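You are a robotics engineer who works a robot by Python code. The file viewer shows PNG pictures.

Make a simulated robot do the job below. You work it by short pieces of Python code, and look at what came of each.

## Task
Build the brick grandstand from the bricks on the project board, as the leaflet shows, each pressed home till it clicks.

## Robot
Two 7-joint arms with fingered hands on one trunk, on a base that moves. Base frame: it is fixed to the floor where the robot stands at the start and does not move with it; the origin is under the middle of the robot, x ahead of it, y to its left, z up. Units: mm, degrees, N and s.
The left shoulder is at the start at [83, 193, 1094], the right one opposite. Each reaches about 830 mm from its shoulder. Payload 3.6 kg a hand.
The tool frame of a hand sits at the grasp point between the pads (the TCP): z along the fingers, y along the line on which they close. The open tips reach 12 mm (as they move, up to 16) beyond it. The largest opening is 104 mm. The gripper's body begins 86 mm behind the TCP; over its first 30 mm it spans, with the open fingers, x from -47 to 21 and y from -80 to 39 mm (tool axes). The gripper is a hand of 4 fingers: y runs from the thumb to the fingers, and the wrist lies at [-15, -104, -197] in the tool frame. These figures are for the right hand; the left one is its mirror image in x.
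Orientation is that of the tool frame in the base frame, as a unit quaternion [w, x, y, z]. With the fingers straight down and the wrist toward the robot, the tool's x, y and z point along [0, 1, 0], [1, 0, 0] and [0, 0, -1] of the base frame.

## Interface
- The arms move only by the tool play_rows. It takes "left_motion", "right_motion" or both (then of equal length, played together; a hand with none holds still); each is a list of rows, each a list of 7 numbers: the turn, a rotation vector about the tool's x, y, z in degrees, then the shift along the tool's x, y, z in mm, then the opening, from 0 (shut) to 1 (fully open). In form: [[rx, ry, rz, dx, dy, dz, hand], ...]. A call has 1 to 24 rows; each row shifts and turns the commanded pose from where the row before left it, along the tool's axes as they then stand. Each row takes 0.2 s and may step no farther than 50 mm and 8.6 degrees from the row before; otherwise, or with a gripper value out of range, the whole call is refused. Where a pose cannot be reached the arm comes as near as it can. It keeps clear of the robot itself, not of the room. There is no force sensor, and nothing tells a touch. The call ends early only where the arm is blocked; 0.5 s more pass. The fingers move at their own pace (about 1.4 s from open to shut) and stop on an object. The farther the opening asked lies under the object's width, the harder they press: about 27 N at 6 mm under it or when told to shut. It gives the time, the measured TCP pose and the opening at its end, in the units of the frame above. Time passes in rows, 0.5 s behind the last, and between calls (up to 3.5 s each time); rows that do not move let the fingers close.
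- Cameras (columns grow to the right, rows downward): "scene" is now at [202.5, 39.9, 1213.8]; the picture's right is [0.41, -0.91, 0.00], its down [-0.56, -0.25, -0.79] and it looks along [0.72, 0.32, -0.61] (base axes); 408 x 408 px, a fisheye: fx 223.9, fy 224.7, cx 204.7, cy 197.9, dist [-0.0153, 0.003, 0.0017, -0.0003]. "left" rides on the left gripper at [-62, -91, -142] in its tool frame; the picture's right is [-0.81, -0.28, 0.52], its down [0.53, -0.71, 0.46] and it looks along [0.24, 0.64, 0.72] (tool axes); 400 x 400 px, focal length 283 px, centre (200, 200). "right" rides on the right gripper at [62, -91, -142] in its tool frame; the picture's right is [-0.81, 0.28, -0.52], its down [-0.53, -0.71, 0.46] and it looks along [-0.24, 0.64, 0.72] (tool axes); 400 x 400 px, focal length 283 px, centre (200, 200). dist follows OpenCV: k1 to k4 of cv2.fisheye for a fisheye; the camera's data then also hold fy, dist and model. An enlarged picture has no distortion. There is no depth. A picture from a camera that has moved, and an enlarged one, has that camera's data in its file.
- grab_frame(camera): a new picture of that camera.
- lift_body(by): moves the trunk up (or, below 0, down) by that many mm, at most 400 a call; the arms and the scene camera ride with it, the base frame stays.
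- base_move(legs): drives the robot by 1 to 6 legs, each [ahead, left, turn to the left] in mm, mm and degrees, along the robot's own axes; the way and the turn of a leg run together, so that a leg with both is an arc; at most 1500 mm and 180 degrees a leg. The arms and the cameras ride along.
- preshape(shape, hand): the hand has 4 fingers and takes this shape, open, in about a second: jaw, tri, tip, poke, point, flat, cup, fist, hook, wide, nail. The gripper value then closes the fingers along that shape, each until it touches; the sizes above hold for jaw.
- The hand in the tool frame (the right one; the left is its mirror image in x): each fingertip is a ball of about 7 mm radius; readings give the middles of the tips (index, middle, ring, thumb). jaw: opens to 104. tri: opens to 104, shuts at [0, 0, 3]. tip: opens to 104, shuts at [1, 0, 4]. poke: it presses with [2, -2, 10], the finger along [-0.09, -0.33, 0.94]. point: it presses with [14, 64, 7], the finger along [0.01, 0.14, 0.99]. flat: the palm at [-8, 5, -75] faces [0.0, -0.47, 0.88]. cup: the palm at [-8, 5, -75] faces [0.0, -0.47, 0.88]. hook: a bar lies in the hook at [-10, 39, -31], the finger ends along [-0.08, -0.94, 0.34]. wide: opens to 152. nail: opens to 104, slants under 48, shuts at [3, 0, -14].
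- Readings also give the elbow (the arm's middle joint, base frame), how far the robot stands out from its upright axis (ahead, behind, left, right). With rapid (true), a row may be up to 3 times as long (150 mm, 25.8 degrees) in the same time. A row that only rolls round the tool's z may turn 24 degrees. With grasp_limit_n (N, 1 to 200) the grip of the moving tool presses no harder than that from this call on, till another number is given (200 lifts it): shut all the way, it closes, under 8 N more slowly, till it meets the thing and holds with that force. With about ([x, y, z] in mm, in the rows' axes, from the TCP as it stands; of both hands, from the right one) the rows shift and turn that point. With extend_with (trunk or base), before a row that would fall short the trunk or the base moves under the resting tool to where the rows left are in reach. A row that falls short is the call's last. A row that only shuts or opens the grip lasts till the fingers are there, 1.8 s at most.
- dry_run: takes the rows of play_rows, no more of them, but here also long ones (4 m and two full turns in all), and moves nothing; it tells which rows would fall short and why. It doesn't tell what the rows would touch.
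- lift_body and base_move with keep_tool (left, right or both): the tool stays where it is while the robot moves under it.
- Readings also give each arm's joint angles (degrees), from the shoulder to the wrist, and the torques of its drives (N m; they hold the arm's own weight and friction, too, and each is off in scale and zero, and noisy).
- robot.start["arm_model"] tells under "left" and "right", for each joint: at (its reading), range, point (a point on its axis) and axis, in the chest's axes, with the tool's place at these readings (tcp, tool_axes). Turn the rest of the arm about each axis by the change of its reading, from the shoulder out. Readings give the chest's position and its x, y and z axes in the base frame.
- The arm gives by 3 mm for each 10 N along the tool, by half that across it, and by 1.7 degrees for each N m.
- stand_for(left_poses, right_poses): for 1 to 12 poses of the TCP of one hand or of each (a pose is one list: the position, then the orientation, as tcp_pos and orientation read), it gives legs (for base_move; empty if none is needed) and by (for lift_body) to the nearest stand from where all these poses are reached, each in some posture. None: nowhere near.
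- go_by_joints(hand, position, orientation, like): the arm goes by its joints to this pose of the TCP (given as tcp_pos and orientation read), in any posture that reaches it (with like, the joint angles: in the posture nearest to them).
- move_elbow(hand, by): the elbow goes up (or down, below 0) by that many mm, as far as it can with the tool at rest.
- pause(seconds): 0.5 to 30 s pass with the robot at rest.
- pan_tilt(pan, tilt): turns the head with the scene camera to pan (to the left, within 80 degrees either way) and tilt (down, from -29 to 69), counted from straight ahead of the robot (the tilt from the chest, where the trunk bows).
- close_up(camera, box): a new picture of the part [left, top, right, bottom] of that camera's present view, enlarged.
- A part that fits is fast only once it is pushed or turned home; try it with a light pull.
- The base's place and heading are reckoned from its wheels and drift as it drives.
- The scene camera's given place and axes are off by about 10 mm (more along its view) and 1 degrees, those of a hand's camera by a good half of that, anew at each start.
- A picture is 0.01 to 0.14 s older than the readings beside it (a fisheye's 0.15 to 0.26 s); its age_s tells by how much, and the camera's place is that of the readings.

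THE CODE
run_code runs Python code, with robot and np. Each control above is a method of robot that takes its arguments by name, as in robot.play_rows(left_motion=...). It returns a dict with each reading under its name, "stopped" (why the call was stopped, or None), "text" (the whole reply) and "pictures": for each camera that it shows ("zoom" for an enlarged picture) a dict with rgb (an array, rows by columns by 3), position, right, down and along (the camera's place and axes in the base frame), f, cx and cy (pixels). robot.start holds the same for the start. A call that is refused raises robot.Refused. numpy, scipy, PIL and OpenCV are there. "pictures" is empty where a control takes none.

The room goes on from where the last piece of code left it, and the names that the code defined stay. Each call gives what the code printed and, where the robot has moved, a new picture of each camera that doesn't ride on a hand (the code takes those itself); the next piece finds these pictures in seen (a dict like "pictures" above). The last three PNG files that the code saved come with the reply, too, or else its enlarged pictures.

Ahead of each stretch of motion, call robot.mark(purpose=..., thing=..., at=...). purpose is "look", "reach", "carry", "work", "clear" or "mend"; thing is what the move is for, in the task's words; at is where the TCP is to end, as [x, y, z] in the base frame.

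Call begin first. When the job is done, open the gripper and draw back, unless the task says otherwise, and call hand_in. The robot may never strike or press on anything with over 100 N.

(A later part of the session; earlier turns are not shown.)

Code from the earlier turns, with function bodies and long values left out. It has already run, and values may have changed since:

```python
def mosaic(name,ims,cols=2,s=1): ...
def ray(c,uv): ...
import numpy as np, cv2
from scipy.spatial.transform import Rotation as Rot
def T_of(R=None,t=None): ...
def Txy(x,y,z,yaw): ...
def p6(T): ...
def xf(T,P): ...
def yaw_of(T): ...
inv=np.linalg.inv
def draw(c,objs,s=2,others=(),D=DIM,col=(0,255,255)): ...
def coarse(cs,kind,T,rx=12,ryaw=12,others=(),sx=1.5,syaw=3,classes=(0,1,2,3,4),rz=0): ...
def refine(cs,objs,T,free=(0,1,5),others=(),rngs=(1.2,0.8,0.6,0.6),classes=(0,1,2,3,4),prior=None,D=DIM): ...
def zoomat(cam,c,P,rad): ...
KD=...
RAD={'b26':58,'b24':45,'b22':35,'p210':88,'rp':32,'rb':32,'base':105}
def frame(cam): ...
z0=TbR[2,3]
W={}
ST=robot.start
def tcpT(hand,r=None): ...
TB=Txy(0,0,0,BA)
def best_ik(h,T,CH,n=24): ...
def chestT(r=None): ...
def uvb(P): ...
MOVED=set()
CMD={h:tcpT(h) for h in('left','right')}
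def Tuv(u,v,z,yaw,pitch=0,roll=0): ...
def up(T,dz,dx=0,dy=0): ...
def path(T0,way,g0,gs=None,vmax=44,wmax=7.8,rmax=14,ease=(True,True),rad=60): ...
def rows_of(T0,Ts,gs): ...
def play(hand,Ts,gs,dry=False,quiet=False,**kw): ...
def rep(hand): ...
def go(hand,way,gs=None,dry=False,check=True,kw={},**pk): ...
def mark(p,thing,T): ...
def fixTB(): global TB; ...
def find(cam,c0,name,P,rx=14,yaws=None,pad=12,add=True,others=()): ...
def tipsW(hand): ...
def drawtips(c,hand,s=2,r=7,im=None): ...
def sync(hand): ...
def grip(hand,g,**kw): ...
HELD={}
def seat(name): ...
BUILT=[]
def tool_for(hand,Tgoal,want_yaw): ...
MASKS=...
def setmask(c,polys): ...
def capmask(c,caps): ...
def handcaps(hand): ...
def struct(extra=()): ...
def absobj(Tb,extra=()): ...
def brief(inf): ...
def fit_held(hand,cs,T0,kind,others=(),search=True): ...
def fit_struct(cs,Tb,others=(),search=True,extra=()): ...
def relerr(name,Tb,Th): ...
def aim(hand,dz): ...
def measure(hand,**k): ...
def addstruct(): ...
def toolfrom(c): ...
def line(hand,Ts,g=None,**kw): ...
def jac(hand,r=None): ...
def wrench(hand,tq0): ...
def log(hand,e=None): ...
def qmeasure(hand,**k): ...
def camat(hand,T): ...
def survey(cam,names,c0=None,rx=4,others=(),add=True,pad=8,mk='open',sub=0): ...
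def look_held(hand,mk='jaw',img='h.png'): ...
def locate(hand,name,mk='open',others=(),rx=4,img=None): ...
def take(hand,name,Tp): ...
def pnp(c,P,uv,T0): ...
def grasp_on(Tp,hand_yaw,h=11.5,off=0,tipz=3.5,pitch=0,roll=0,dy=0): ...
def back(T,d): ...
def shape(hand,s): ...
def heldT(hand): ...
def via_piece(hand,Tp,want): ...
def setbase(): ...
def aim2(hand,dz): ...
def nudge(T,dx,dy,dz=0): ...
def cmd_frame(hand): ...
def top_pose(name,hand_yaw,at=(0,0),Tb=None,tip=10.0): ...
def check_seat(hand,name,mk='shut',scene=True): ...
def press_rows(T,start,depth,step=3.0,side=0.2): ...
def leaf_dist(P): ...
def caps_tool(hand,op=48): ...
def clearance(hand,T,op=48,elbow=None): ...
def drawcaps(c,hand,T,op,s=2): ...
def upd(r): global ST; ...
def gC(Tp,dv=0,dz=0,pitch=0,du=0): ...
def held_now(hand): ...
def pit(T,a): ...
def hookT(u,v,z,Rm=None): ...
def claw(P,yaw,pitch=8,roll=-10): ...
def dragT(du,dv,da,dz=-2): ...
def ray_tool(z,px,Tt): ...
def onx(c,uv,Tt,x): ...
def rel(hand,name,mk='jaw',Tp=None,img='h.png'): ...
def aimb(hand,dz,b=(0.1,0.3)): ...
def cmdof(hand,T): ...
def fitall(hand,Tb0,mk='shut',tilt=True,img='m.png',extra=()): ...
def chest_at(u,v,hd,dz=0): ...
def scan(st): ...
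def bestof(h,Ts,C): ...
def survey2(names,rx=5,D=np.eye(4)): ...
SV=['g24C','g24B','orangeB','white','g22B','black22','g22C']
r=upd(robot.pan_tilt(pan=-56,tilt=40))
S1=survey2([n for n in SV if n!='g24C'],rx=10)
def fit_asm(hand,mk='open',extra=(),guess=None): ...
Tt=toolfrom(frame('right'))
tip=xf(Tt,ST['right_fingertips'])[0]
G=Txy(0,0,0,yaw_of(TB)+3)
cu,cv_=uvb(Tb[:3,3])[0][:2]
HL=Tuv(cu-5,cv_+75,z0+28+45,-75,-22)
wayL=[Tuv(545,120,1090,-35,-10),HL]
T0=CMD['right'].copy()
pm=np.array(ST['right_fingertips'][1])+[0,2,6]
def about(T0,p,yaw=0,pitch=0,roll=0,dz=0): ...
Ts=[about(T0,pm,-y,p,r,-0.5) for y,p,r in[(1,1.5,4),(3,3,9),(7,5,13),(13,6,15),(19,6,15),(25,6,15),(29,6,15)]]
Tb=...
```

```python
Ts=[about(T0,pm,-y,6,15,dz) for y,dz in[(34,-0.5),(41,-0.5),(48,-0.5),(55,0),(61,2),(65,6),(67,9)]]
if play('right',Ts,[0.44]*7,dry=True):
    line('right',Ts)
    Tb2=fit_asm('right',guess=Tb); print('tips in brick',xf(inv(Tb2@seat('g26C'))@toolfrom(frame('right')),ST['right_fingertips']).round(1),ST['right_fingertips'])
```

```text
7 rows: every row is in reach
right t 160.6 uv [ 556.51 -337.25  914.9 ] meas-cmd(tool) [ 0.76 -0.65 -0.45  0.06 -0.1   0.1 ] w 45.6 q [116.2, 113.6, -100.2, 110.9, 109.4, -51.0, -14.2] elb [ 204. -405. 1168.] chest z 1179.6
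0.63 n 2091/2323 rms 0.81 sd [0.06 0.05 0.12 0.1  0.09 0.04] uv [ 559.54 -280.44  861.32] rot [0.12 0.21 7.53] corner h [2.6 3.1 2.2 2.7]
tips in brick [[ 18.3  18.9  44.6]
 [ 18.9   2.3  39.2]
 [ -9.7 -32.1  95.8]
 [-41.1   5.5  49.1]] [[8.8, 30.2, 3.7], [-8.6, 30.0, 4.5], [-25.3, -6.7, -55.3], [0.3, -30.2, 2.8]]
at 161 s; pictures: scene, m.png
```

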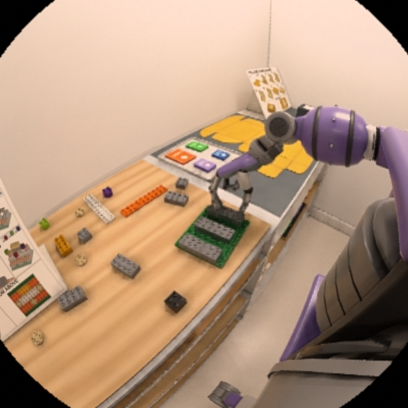

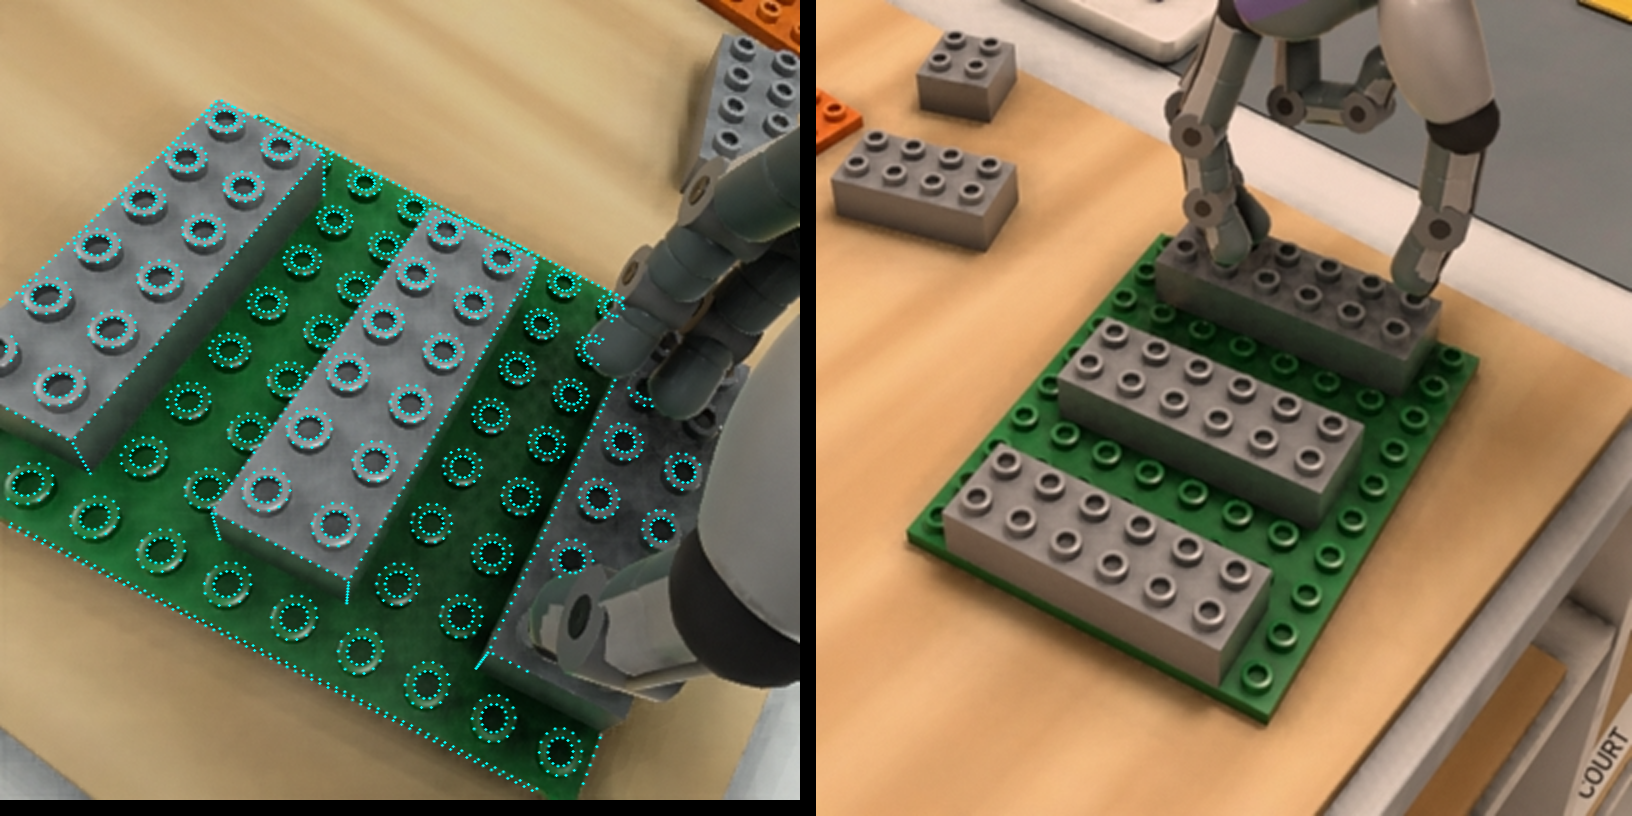

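```python
W['base']=Txy(*Tb2[:2,3],z0+1.0,yaw_of(Tb2))
def seats(hand,names,Tb,mk='open'):
    c0=frame(hand); zb=setmask(zoomat(hand,c0,Tb[:3,3]+[0,0,10],95),MASKS[mk]); cs_=[zb]
    zs={n:setmask(zoomat(hand,c0,(Tb@seat(n))[:3,3]+[0,0,10],min(RAD[KD[n]],62)+4),MASKS[mk]) for n in names}
    ob=struct()
    Tb,inf=refine([zb]+list(zs.values()),[o for o,n in zip(ob,['base']+BUILT) if n not in names] ,Tb,free=range(6),others=[(KD[n],Tb@seat(n)) for n in names],rngs=(1.2,0.9,0.7,0.6),prior=[8,8,4,1,1,3]); print('ref',brief(inf))
    for n in names:
        T,i=refine([zb,zs[n]],KD[n],Tb@seat(n),free=range(6),others=[(KD[m],Tb@seat(m)) for m in BUILT if m!=n],rngs=(1.4,1.0,0.7,0.6),prior=[8,8,8,12,12,12]); print(n,relerr(n,Tb,T),brief(i))
seats('right',['g26A','g26B','g26C'],Tb2)
cs=frame('scene'); tips=xf(tcpT('right'),ST['right_fingertips'])
a=zoomat('scene',cs,tips[0]+[0,0,6],22); b=zoomat('scene',cs,tips[3]+[0,0,6],22)
mosaic('h.png',[drawtips(a,'right'),drawtips(b,'right')],2,1.1)
```

```text
ref n 3270/3662 rms 0.86 sd [0.05 0.03 0.1  0.1  0.07 0.03]
g26A [ 0.27  0.3  -0.32 -0.05 -0.22 -0.1 ] n 1013/1058 rms 0.59 sd [0.27 0.26 0.39 0.27 0.26 0.14]
g26B [ 0.13  0.21 -0.1   0.52 -0.16  0.03] n 1046/1104 rms 0.66 sd [0.23 0.14 0.34 0.31 0.24 0.08]
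g26C [ 0.05 -0.05  0.11 -0.4  -0.19 -0.41] n 429/493 rms 0.91 sd [0.41 0.17 0.56 0.42 0.56 0.19]
at 161 s; pictures: h.png
```

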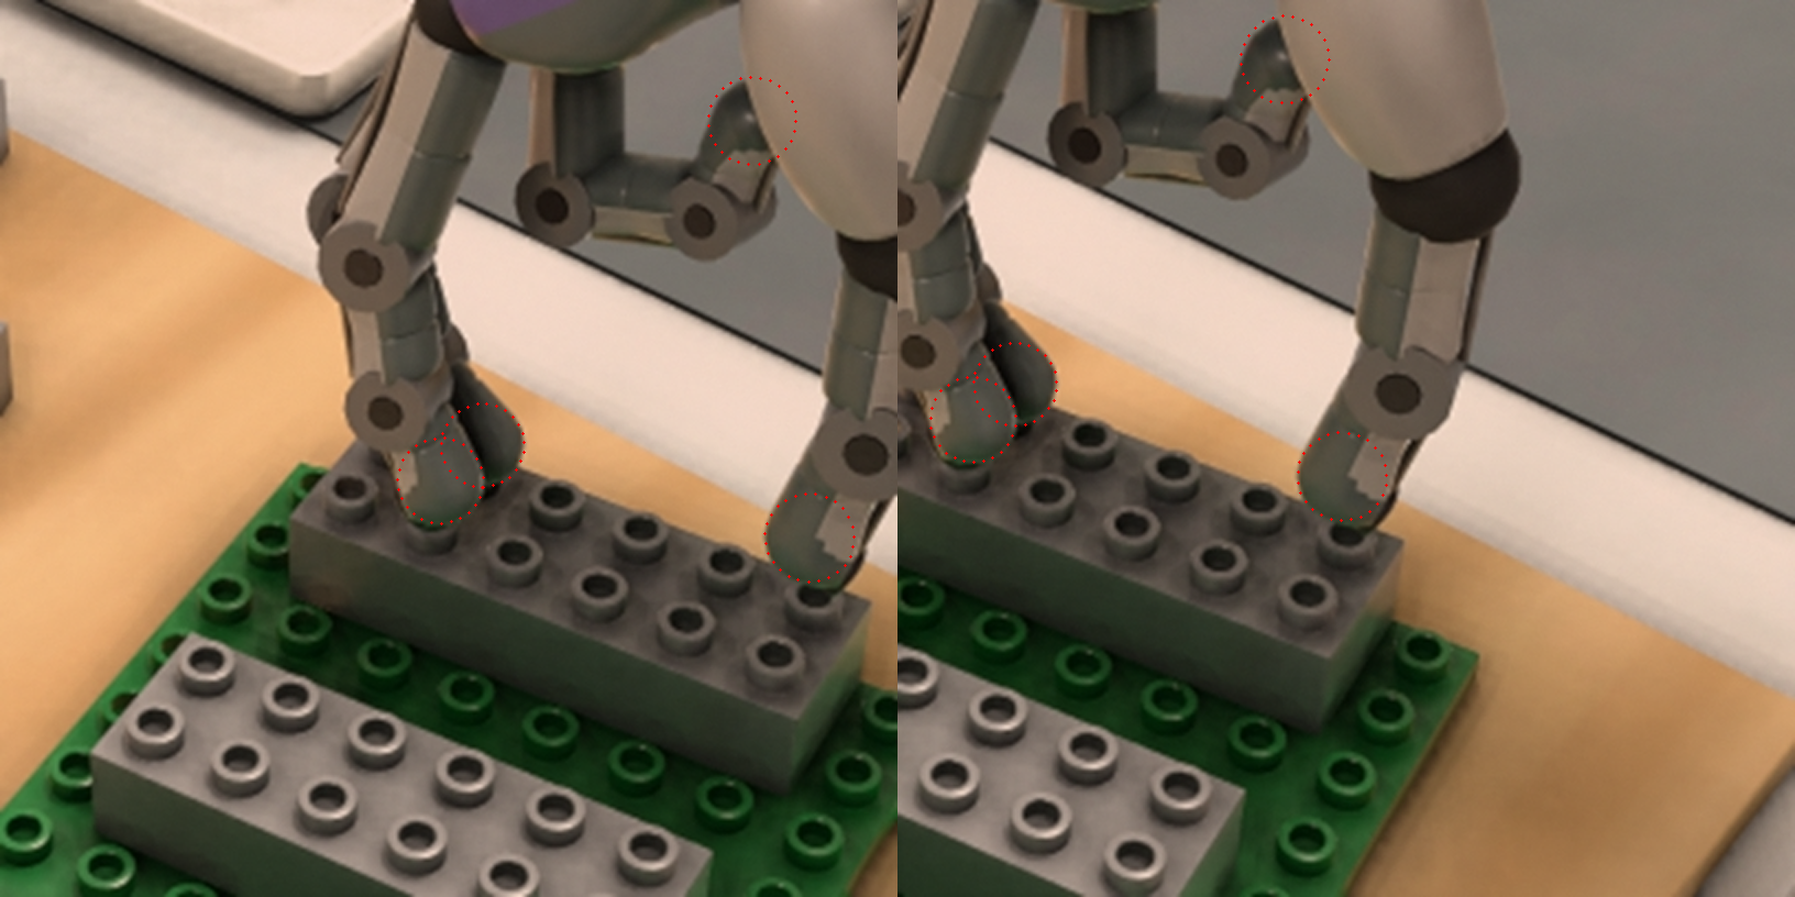

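```python
S2=survey2(['g24C'],rx=14); 
for n in S1: W[n]=S1[n]
if 'g24C' in S2: W['g24C']=S2['g24C']
print({n:(uvb(W[n][:3,3])[0].round(1),round(yaw_of(inv(TB)@W[n]),1)) for n in('g24C','orangeB','g22C')})
C=chestT()
for off in(-32,0,32):
    Tp=grasp_on(W['base']@seat('orangeB'),7,h=10,off=off); print(off,uvb(Tp[:3,3])[0].round(),best_ik('right',Tp,C))
Tpl=grasp_on(W['base']@seat('orangeB'),7,h=18,off=-32)
G=grasp_on(W['orangeB'],0,h=10,off=-32)
go('right',[up(G,35),G,up(G,50),up(Tpl,15),Tpl],dry=True)
```

```text
g24C 0.61 n 346/381 rms 0.70 sd [0.08 0.09 0.25] [-3.22 -7.87  0.85]
{'g24C': (array([ 719.9, -312. ,  858.7]), np.float64(18.0)), 'orangeB': (array([ 797.2, -253.2,  858.7]), np.float64(-93.2)), 'g22C': (array([ 757. , -374.6,  858.7]), np.float64(-69.4))}
-32 [ 532. -316.  897.] (np.float64(11.778015032706122), array([ 57.07, 124.01, -72.92, 132.22,  42.36,  -8.98,  55.42]), array([ 346.26, -277.69, 1306.69]))
0 [ 528. -285.  897.] (np.float64(5.763611128776745), array([ 58.24, 123.16, -72.52, 138.24,  30.37, -15.31,  68.05]), array([ 346.61, -279.93, 1301.91]))
32 [ 524. -253.  897.] (np.float64(0.11223857935206638), array([ 56.04, 121.87, -69.89, 143.89,  21.74, -21.81,  78.23]), array([ 356.02, -279.14, 1299.8 ]))
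16 rows: every row is in reach
at 161 s; pictures: scene, 785_zoom.png
```

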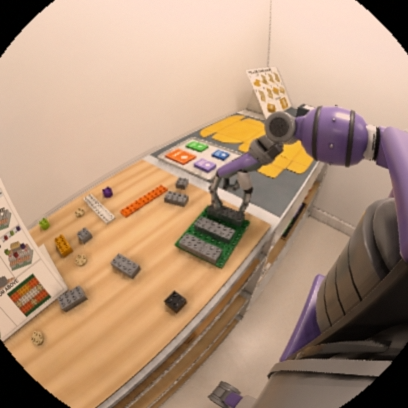

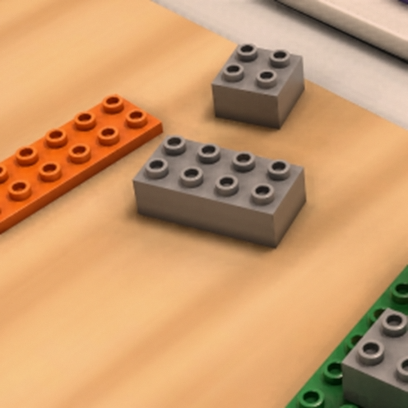

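```python
G=grasp_on(W['orangeB'],0,h=10,off=-32,tipz=3.8)
mark('reach','orange 2x10 plate',G)
T0=CMD['right'].copy()
go('right',[up(Tuv(600,-330,935,8,3,9),0),up(G,36,-12,0),up(G,22)],gs=[0.42,0.40,0.40],vmax=40,rad=30)
Tp=locate('right','orangeB',mk='open',others=[('b24',W['g24C'])],rx=6,img='h.png')
print(uvb(Tp[:3,3]),yaw_of(inv(TB)@Tp))
```

```text
10 rows: every row is in reach
right t 163.0 uv [ 795.76 -285.42  894.6 ] meas-cmd(tool) [-0.27  0.38 -0.12  0.14  0.18 -0.16] w 42.7 q [114.1, 72.6, -99.6, 90.6, 66.9, -44.9, 37.3] elb [ 422. -377. 1158.] chest z 1180.7
orangeB vs map [-0.33 -1.47 -0.28  0.    0.   -0.08] score 0.53 n 625/656 rms 0.65 sd [0.06 0.13 0.23 0.07]
[[ 795.72 -252.76  858.39]] -93.27397978370738
at 163 s; pictures: scene, h.png
```

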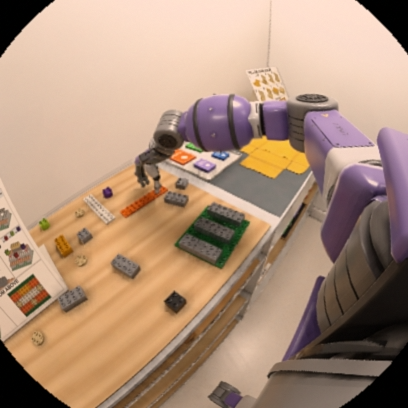

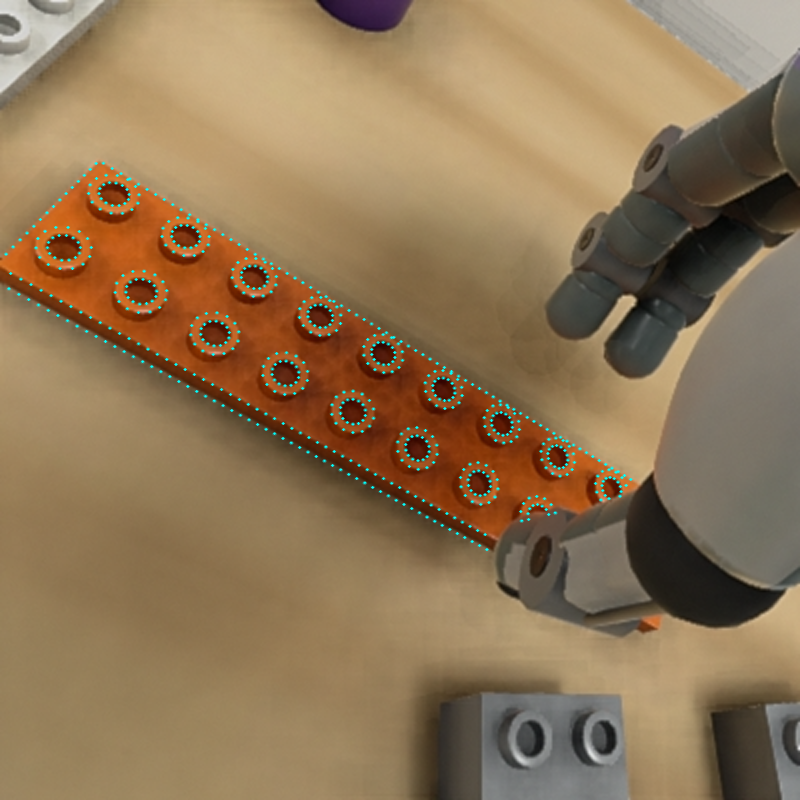

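```python
G=grasp_on(Tp,0,h=8.3,off=-32,tipz=3.5,pitch=-1.2)
tq0=np.array(ST['right_joint torques'])
line('right',[up(G,15),up(G,7),up(G,2),G])
Th,H=rel('right','orangeB',Tp=Tp,mk='open')
```

```text
right t 164.2 uv [ 792.57 -285.19  871.5 ] meas-cmd(tool) [-0.55 -1.2  -1.33 -0.04  0.08 -0.08] w 42.8 q [110.7, 72.8, -100.2, 91.5, 61.8, -40.9, 41.9] elb [ 422. -379. 1152.] chest z 1180.8
orangeB n 576/586 rms 0.68 sd [0.07 0.19 0.22 0.33 0.29 0.21] uv [ 796.4 -253.3  858.5] tilt [ -0.06  -0.12 -93.31] 
 tips in piece [[22.9, 27.8, 9.3], [41.2, 27.9, 8.2], [31.9, -27.7, 9.3]] w 42.8 tips [[9.0, 27.7, 4.0], [-9.3, 27.7, 5.1], [0.2, -27.8, 2.7]] tq [6.73, 0.28, 4.35, -0.09, -0.21, 0.31, 0.17]
at 164 s; pictures: scene, h.png
```

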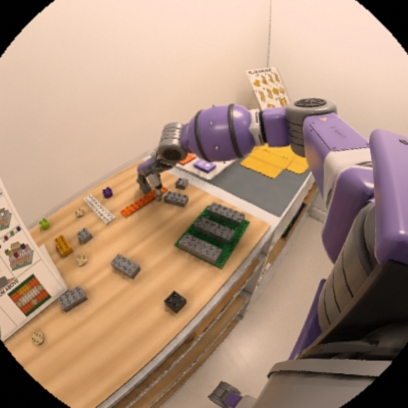

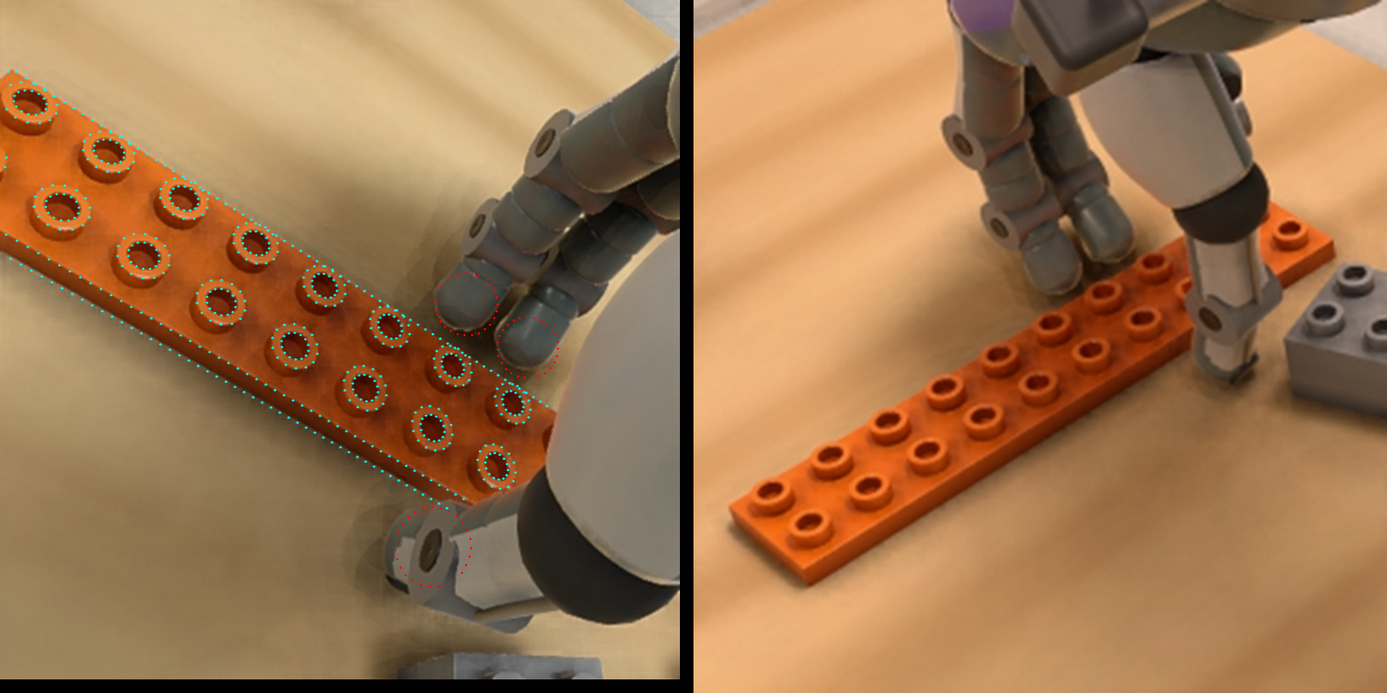

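```python
grip('right',0.0,grasp_limit_n=5); rep('right')
Th,H=rel('right','orangeB',Tp=Th,mk='jaw')
```

```text
grip 15.1 [[8.2, 12.8, 4.4], [-9.5, 13.0, 4.9], [-25.3, -6.7, -55.3], [-0.5, -17.7, 2.7]] None
right t 165.5 uv [ 793.48 -284.34  873.6 ] meas-cmd(tool) [ 0.35 -0.29 -3.42 -0.59 -0.08 -0.08] w 15.1 q [110.9, 72.8, -100.0, 91.6, 61.6, -40.9, 41.9] elb [ 419. -382. 1150.] chest z 1180.8
orangeB n 518/531 rms 0.73 sd [0.06 0.2  0.24 0.37 0.27 0.19] uv [ 793.  -253.   858.5] tilt [  0.19   0.26 -94.83] 
 tips in piece [[23.8, 17.6, 11.3], [41.5, 18.4, 10.9], [33.3, -12.6, 12.1]] w 15.1 tips [[8.2, 12.8, 4.4], [-9.5, 13.0, 4.9], [-0.5, -17.7, 2.7]] tq [4.43, 0.45, 2.0, 0.94, 0.39, -0.53, 0.04]
at 166 s; pictures: scene, h.png
```

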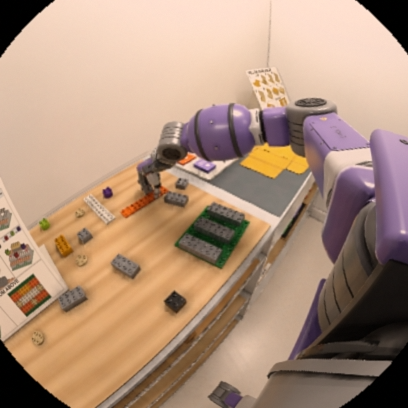

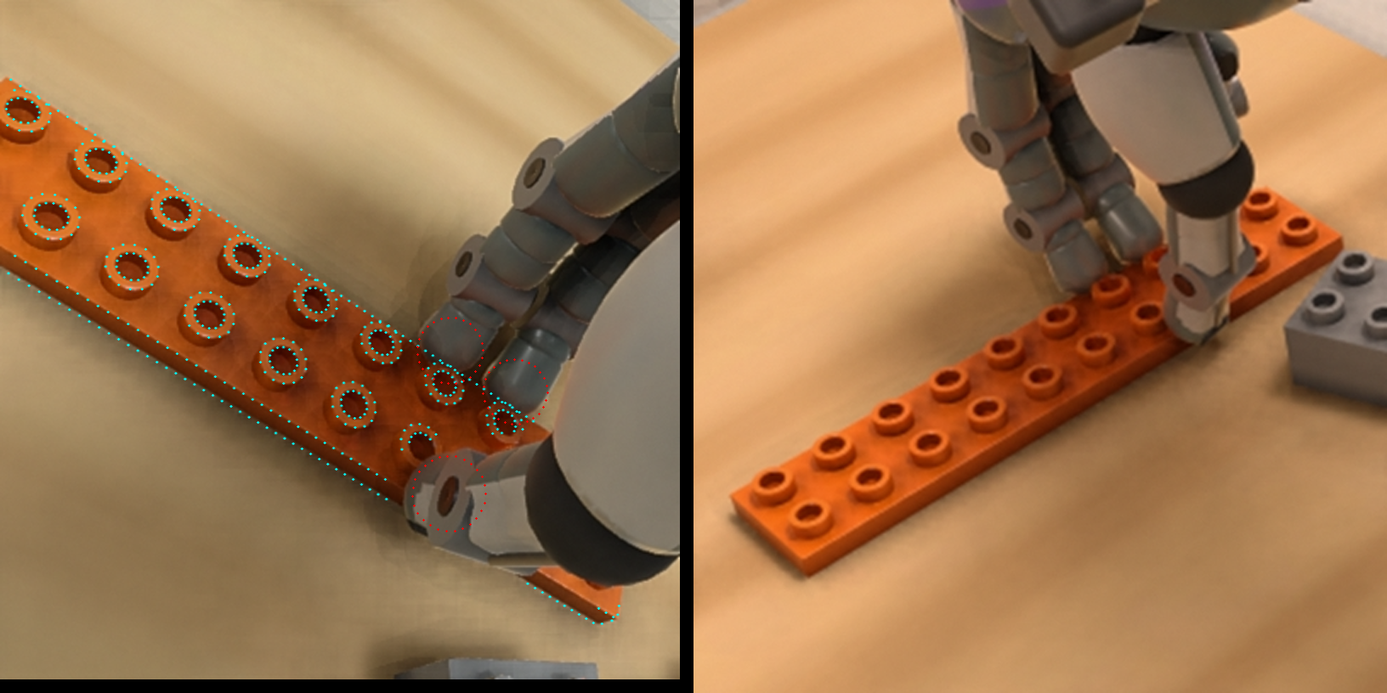

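```python
HELD['right']=('orangeB',H); MOVED.add('orangeB')
T0=CMD['right'].copy(); mark('carry','orange 2x10 plate',Tpl)
line('right',[up(T0,z) for z in (8,16)])
try: Th,H=rel('right','orangeB',Tp=Th@Txy(0,0,1,0),mk='jaw')
except Exception as ex: print(ex)
```

```text
right t 166.4 uv [ 791.56 -283.8   886.4 ] meas-cmd(tool) [ 0.78 -2.31 -0.26 -0.01 -0.08 -0.15] w 2.4 q [111.9, 73.7, -99.1, 92.8, 62.7, -43.0, 40.8] elb [ 416. -382. 1158.] chest z 1180.7
orangeB n 304/536 rms 1.12 sd [0.12 0.37 0.52 0.84 0.66 0.34] uv [ 790.5 -252.2  856. ] tilt [  2.07  -1.86 -92.28] 
 tips in piece [[23.8, 9.5, 25.1], [41.6, 10.9, 25.4], [31.8, -7.0, 26.4]] w 2.4 tips [[8.5, 4.6, 3.9], [-9.3, 6.3, 3.7], [0.2, -11.8, 2.9]] tq [8.26, -0.14, 5.69, -0.15, -0.38, 0.46, 0.22]
at 166 s; pictures: scene, h.png
```

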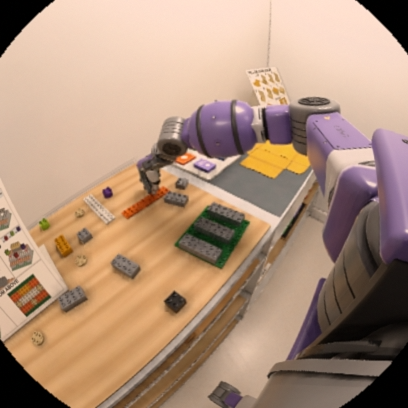

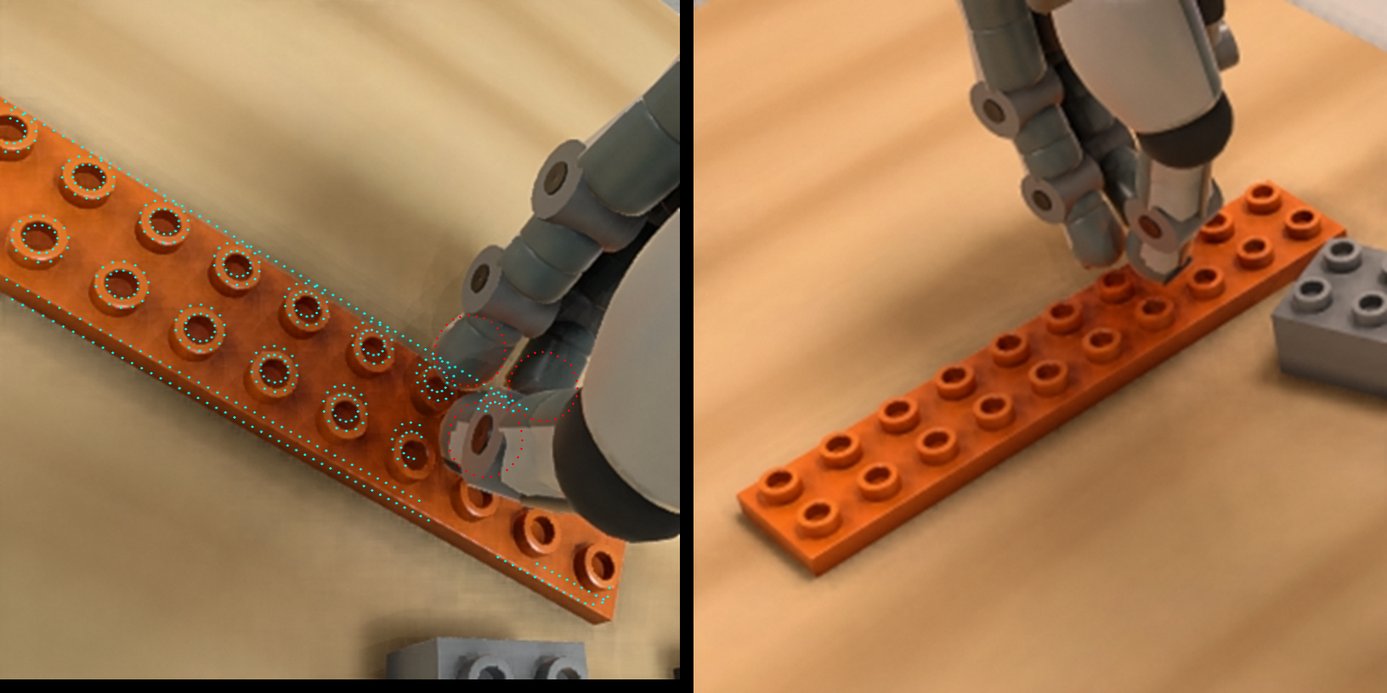

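```python
HELD.pop('right',None)
T0=CMD['right'].copy(); mark('mend','orange 2x10 plate',G)
line('right',[up(T0,7),up(T0,14)],g=0.3,grasp_limit_n=200)
shape('right','nail'); print(ST['right_fingertips'],ST['right_grip_width'])
grip('right',0.41)
cs=frame('scene'); c0=frame('right'); Tt=toolfrom(c0); tips=xf(Tt,ST['right_fingertips'])
P=tips[[0,3]].mean(0)
mosaic('h.png',[drawtips(zoomat('right',c0,P,45),'right'),drawtips(zoomat('scene',cs,P,45),'right')],2,1.1)
```

```text
right t 167.3 uv [ 792.19 -284.11  900.2 ] meas-cmd(tool) [ 0.5  -1.66 -0.04 -0.04  0.08 -0.14] w 29.9 q [113.1, 74.3, -97.9, 93.6, 64.0, -45.1, 39.6] elb [ 415. -380. 1158.] chest z 1180.7
nail 99.0 [[2.2, 58.2, 2.8], [-8.9, -4.0, -44.4], [-24.4, -6.6, -55.0], [0.0, -58.6, 1.8]] None
[[2.2, 58.2, 2.8], [-8.9, -4.0, -44.4], [-24.4, -6.6, -55.0], [0.0, -58.6, 1.8]] 99.0
grip 41.7 [[0.9, 27.6, -13.8], [-8.4, -3.9, -46.7], [-24.4, -6.6, -55.0], [1.5, -29.5, -15.8]] None
at 170 s; pictures: scene, h.png
```

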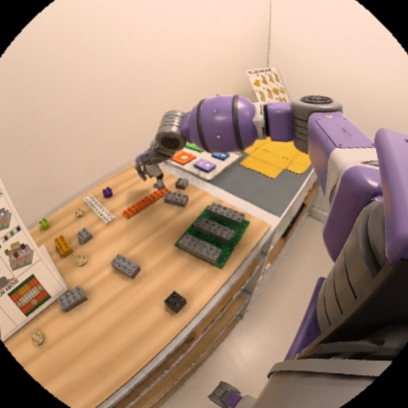

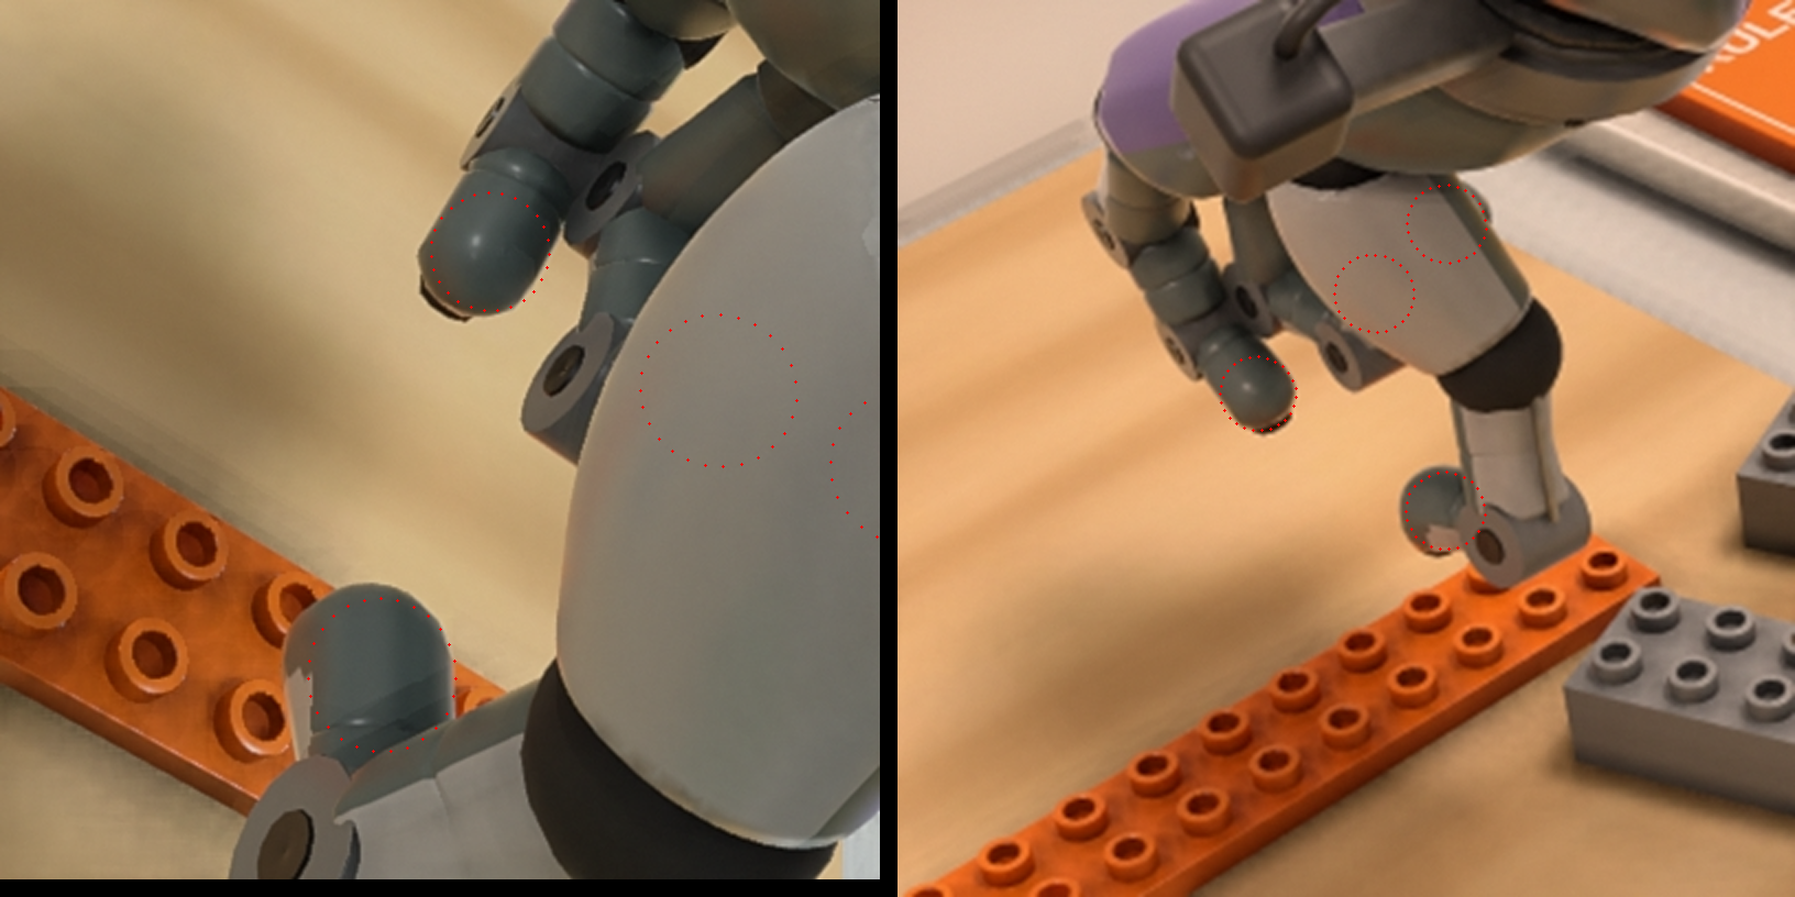

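```python
za=zoomat('right',c0,P,45); zb=zoomat('scene',cs,P,45)
def tri2(a,pa,b,pb,ta,tb):
    "triangulate in the tool frame, each picture shifted so that a known tip fits"
    pa=np.array(pa)/2.2; pb=np.array(pb)/2.2
    o1,d1=a['position'],ray(a,np.atleast_2d(pa))[0]; o2,d2=b['position'],ray(b,np.atleast_2d(pb))[0]
    t=np.linalg.lstsq(np.c_[d1,-d2],o2-o1,rcond=None)[0]; return xf(inv(Tt),[o1+t[0]*d1,o2+t[1]*d2]).round(1)
print('thumb IP',tri2(za,(285,845),zb,(1490-897,548),0,0))
print('index DIP',tri2(za,(488,120),zb,(1175-897,355),0,0))
print('mid PIP',tri2(za,(605,185),zb,(1248-897,300),0,0),'mid DIP',tri2(za,(562,370),zb,(1336-897,358),0,0))
print('index nail',tri2(za,(440,310),zb,(1276-897,430),0,0),'tip',tri2(za,(483,255),zb,(1258-897,393),0,0))
Tp=locate('right','orangeB',mk='open',others=[('b24',W['g24C'])],rx=6,img='h.png'); print(uvb(Tp[:3,3]),yaw_of(inv(TB)@Tp))
print(xf(inv(Tp),xf(W['g24C'],[[32,16,0],[32,-16,0]])))
```

```text
thumb IP [[  9.3 -50.8 -22.7]
 [  7.8 -51.3 -23.3]]
index DIP [[ 10.7  35.8 -23.6]
 [ 11.2  36.5 -24.3]]
mid PIP [[  8.9   9.1 -48.5]
 [  9.2   9.4 -48.6]] mid DIP [[  3.9  -5.8 -39.8]
 [  3.2  -6.1 -40. ]]
index nail [[  5.   15.7 -13.7]
 [  5.5  16.  -13.8]] tip [[  4.4  21.5 -19.1]
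 [  4.4  21.5 -19.1]]
orangeB vs map [ 0.14  4.92  0.05  0.    0.   -0.79] score 0.23 n 245/692 rms 0.72 sd [0.08 0.24 0.36 0.15]
Traceback (most recent call last):
  File "code135", line 11, in <module>
    Tp=locate('right','orangeB',mk='open',others=[('b24',W['g24C'])],rx=6,img='h.png'); print(uvb(Tp[:3,3]),yaw_of(inv(TB)@Tp))
  File "code44", line 9, in locate
    assert s_>0.3
           ^^^^^^
AssertionError
at 170 s; pictures: h.png
```

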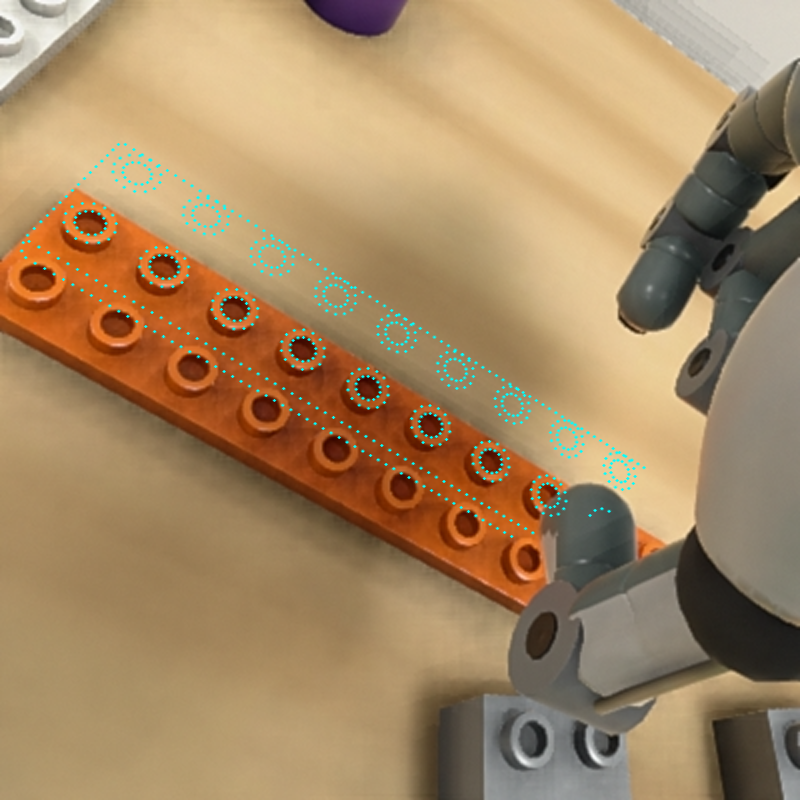

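```python
W['orangeB']=TB@Txy(785,-253,z0,-94)
Tp=locate('right','orangeB',mk='open',others=[('b24',W['g24C'])],rx=5,img='h.png'); print(uvb(Tp[:3,3]),yaw_of(inv(TB)@Tp))
print(xf(inv(Tp),xf(W['g24C'],[[32,16,0],[32,-16,0]])))
C=chestT()
for off in(0,25,32):
    for dz in(0,50,100):
        C2=C.copy(); C2[2,3]+=dz
        T=grasp_on(W['base']@seat('orangeB'),7,h=8.5,off=off,tipz=-14); print(off,dz,np.round(best_ik('right',T,C2)[0],1),np.round(best_ik('right',up(T,25),C2)[0],1),end=' | ')
    print()
print(ST['trunk travel left (down, up)'])
```

```text
orangeB vs map [-0.59  1.17 -0.15  0.    0.   -0.05] score 0.59 n 591/629 rms 0.66 sd [0.06 0.15 0.25 0.08]
[[ 786.21 -252.49  858.53]] -94.04912507553207
[[ 37.14 -38.25   0.15]
 [ 66.8  -26.24   0.15]]
0 0 7.5 5.8 | 0 50 12.0 9.5 | 0 100 18.1 14.9 | 
25 0 3.1 1.4 | 25 50 7.9 5.3 | 25 100 14.3 10.9 | 
32 0 1.9 0.2 | 32 50 6.8 4.2 | 32 100 13.2 9.8 | 
[-406.0, 130.0]
at 170 s; pictures: h.png
```

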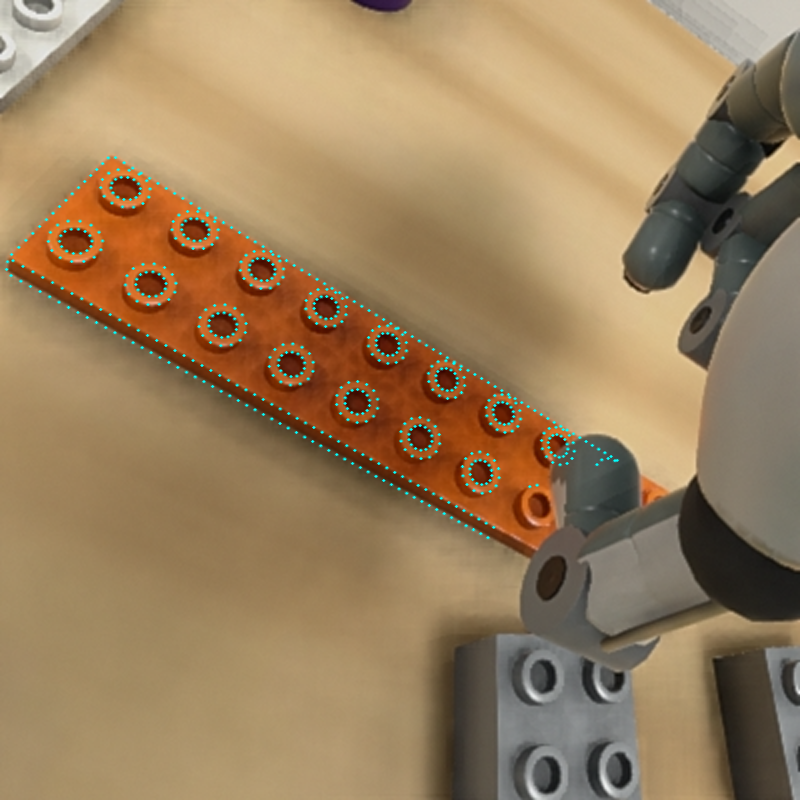

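```python
G=grasp_on(Tp,0,h=5.0,off=-26-1.2+1.0,tipz=-14.8,pitch=-2,dy=0.9)
mark('mend','orange 2x10 plate',G)
line('right',[up(G,32),up(G,20),up(G,11),up(G,5),up(G,1),G])
Th,H=rel('right','orangeB',Tp=Tp,mk='open')
```

```text
right t 171.3 uv [ 784.77 -276.98  853.  ] meas-cmd(tool) [ 1.67 -0.97 -4.3   0.42  0.21  0.14] w 42.3 q [106.7, 72.7, -98.9, 93.0, 56.4, -39.7, 47.7] elb [ 420. -379. 1143.] chest z 1180.5
orangeB n 419/444 rms 0.68 sd [0.08 0.27 0.29 0.39 0.4  0.32] uv [ 787.2 -252.8  858.7] tilt [ -0.     0.01 -93.97] 
 tips in piece [[24.5, 28.3, 8.5], [33.7, -4.3, 40.4], [23.6, -28.9, 8.8]] w 42.3 tips [[0.9, 27.6, -13.8], [-8.4, -3.9, -46.7], [1.5, -29.5, -15.8]] tq [6.07, 1.16, 3.55, -0.33, -0.47, 0.28, 0.12]
at 171 s; pictures: scene, h.png
```

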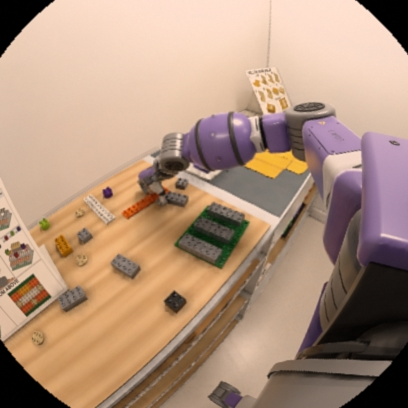

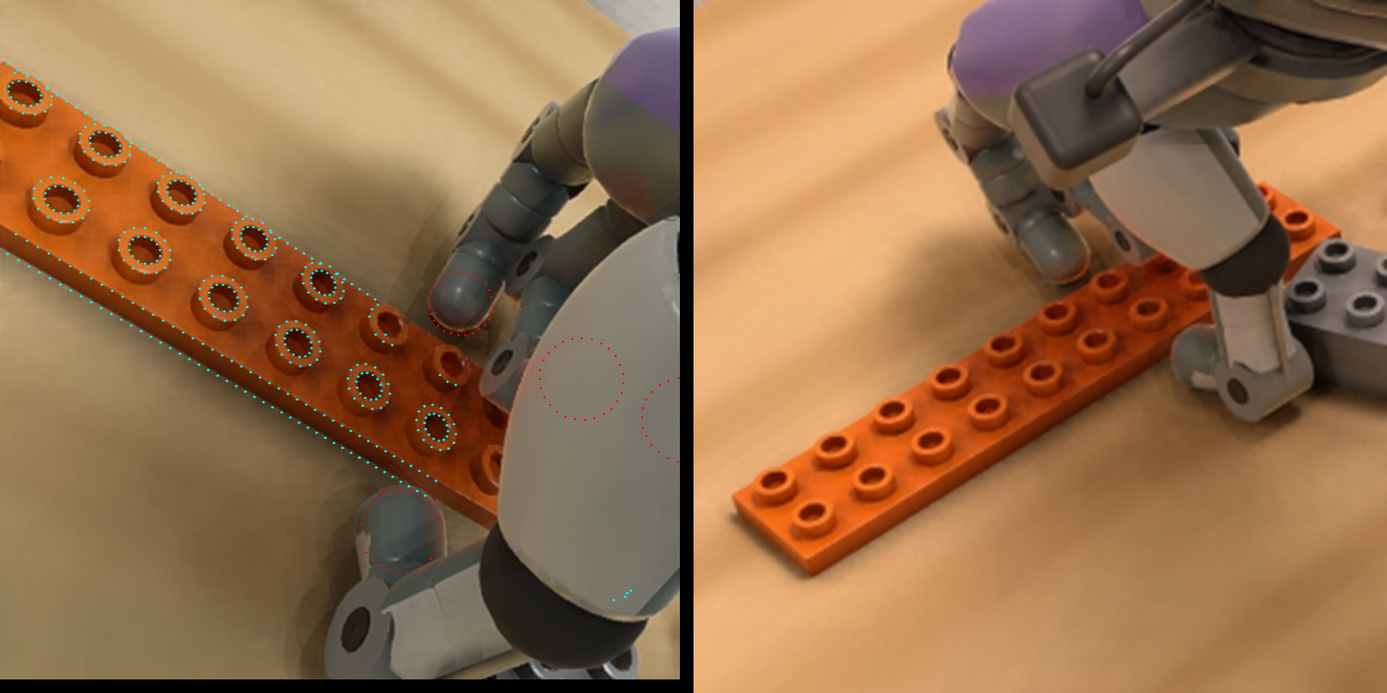

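```python
grip('right',0.0,grasp_limit_n=5); rep('right')
Th,H=rel('right','orangeB',Tp=Th,mk='open')
```

```text
grip 28.3 [[1.8, 17.8, -12.9], [-8.4, -3.9, -46.7], [-24.4, -6.6, -55.0], [1.9, -25.4, -15.4]] None
right t 172.2 uv [ 785.56 -276.83  852.1 ] meas-cmd(tool) [ 1.88 -0.22 -3.38  0.33  0.28  0.14] w 28.3 q [106.7, 72.7, -98.9, 92.9, 56.3, -39.5, 47.8] elb [ 420. -379. 1143.] chest z 1180.4
orangeB n 398/425 rms 0.67 sd [0.09 0.27 0.3  0.34 0.35 0.32] uv [ 784.9 -253.1  862.2] tilt [ -7.28   7.74 -92.55] 
 tips in piece [[23.7, 20.6, 7.3], [33.4, -7.6, 36.1], [22.6, -22.2, 1.3]] w 28.3 tips [[1.8, 17.8, -12.9], [-8.4, -3.9, -46.7], [1.9, -25.4, -15.4]] tq [5.36, 0.66, 3.2, 0.33, 0.02, 0.16, 0.17]
at 172 s; pictures: scene, h.png
```

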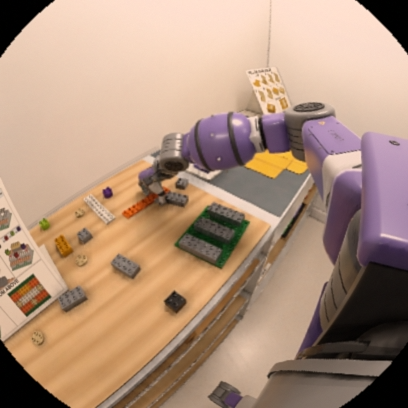

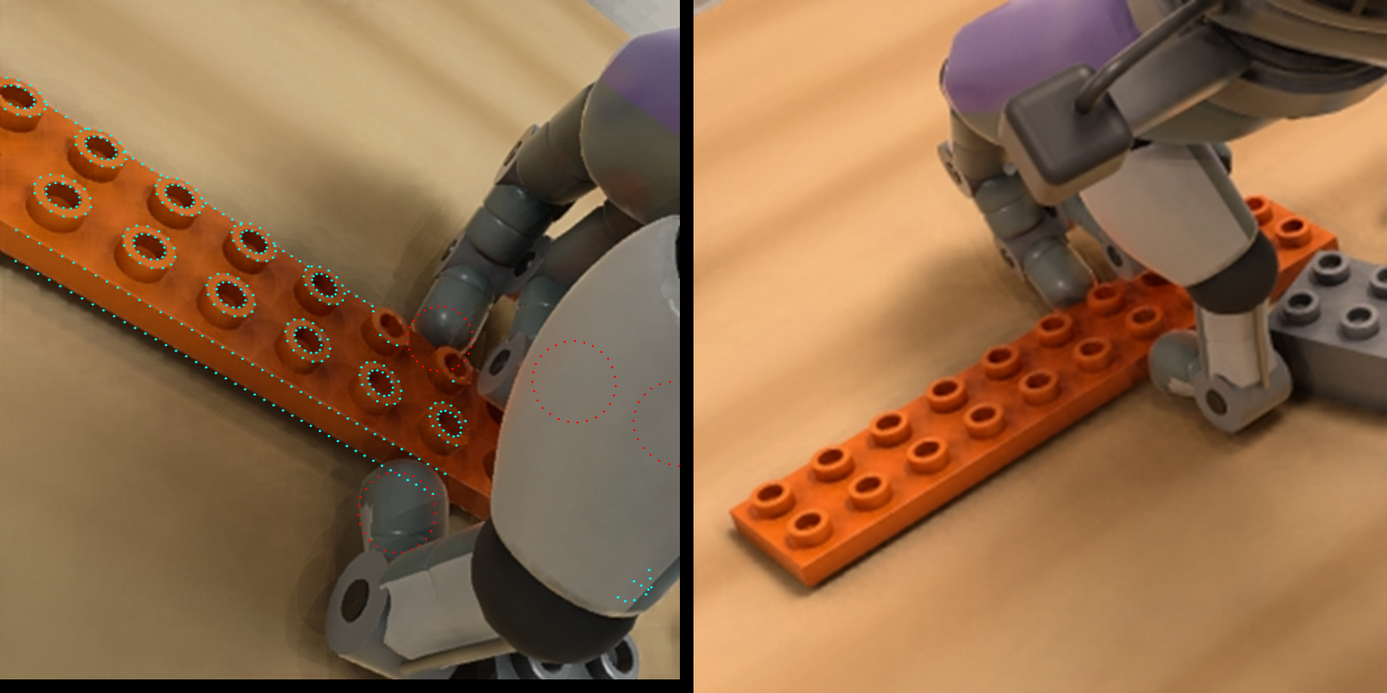

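```python
HELD['right']=('orangeB',H)
T0=CMD['right'].copy(); mark('carry','orange 2x10 plate',Tpl)
line('right',[up(T0,z) for z in (8,16)])
Th,H=rel('right','orangeB',mk='open')
```

```text
right t 173.1 uv [ 785.91 -277.68  864.  ] meas-cmd(tool) [1.05 0.04 0.74 0.33 0.28 0.14] w 17.7 q [108.9, 73.2, -100.3, 93.6, 57.4, -40.4, 47.2] elb [ 418. -378. 1150.] chest z 1183.7
orangeB n 101/417 rms 0.86 sd [0.5  0.8  0.97 2.43 0.91 0.65] uv [ 783.4 -255.8  871.3] tilt [ -7.47   3.62 -88.93] 
 tips in piece [[19.0, 9.0, 7.3], [31.9, -7.3, 37.6], [19.7, -25.5, 2.6]] w 17.7 tips [[4.1, 6.4, -13.7], [-8.4, -3.9, -46.7], [0.2, -28.2, -14.4]] tq [7.41, 1.72, 5.16, 0.49, -0.31, 0.35, 0.27]
at 173 s; pictures: scene, h.png
```

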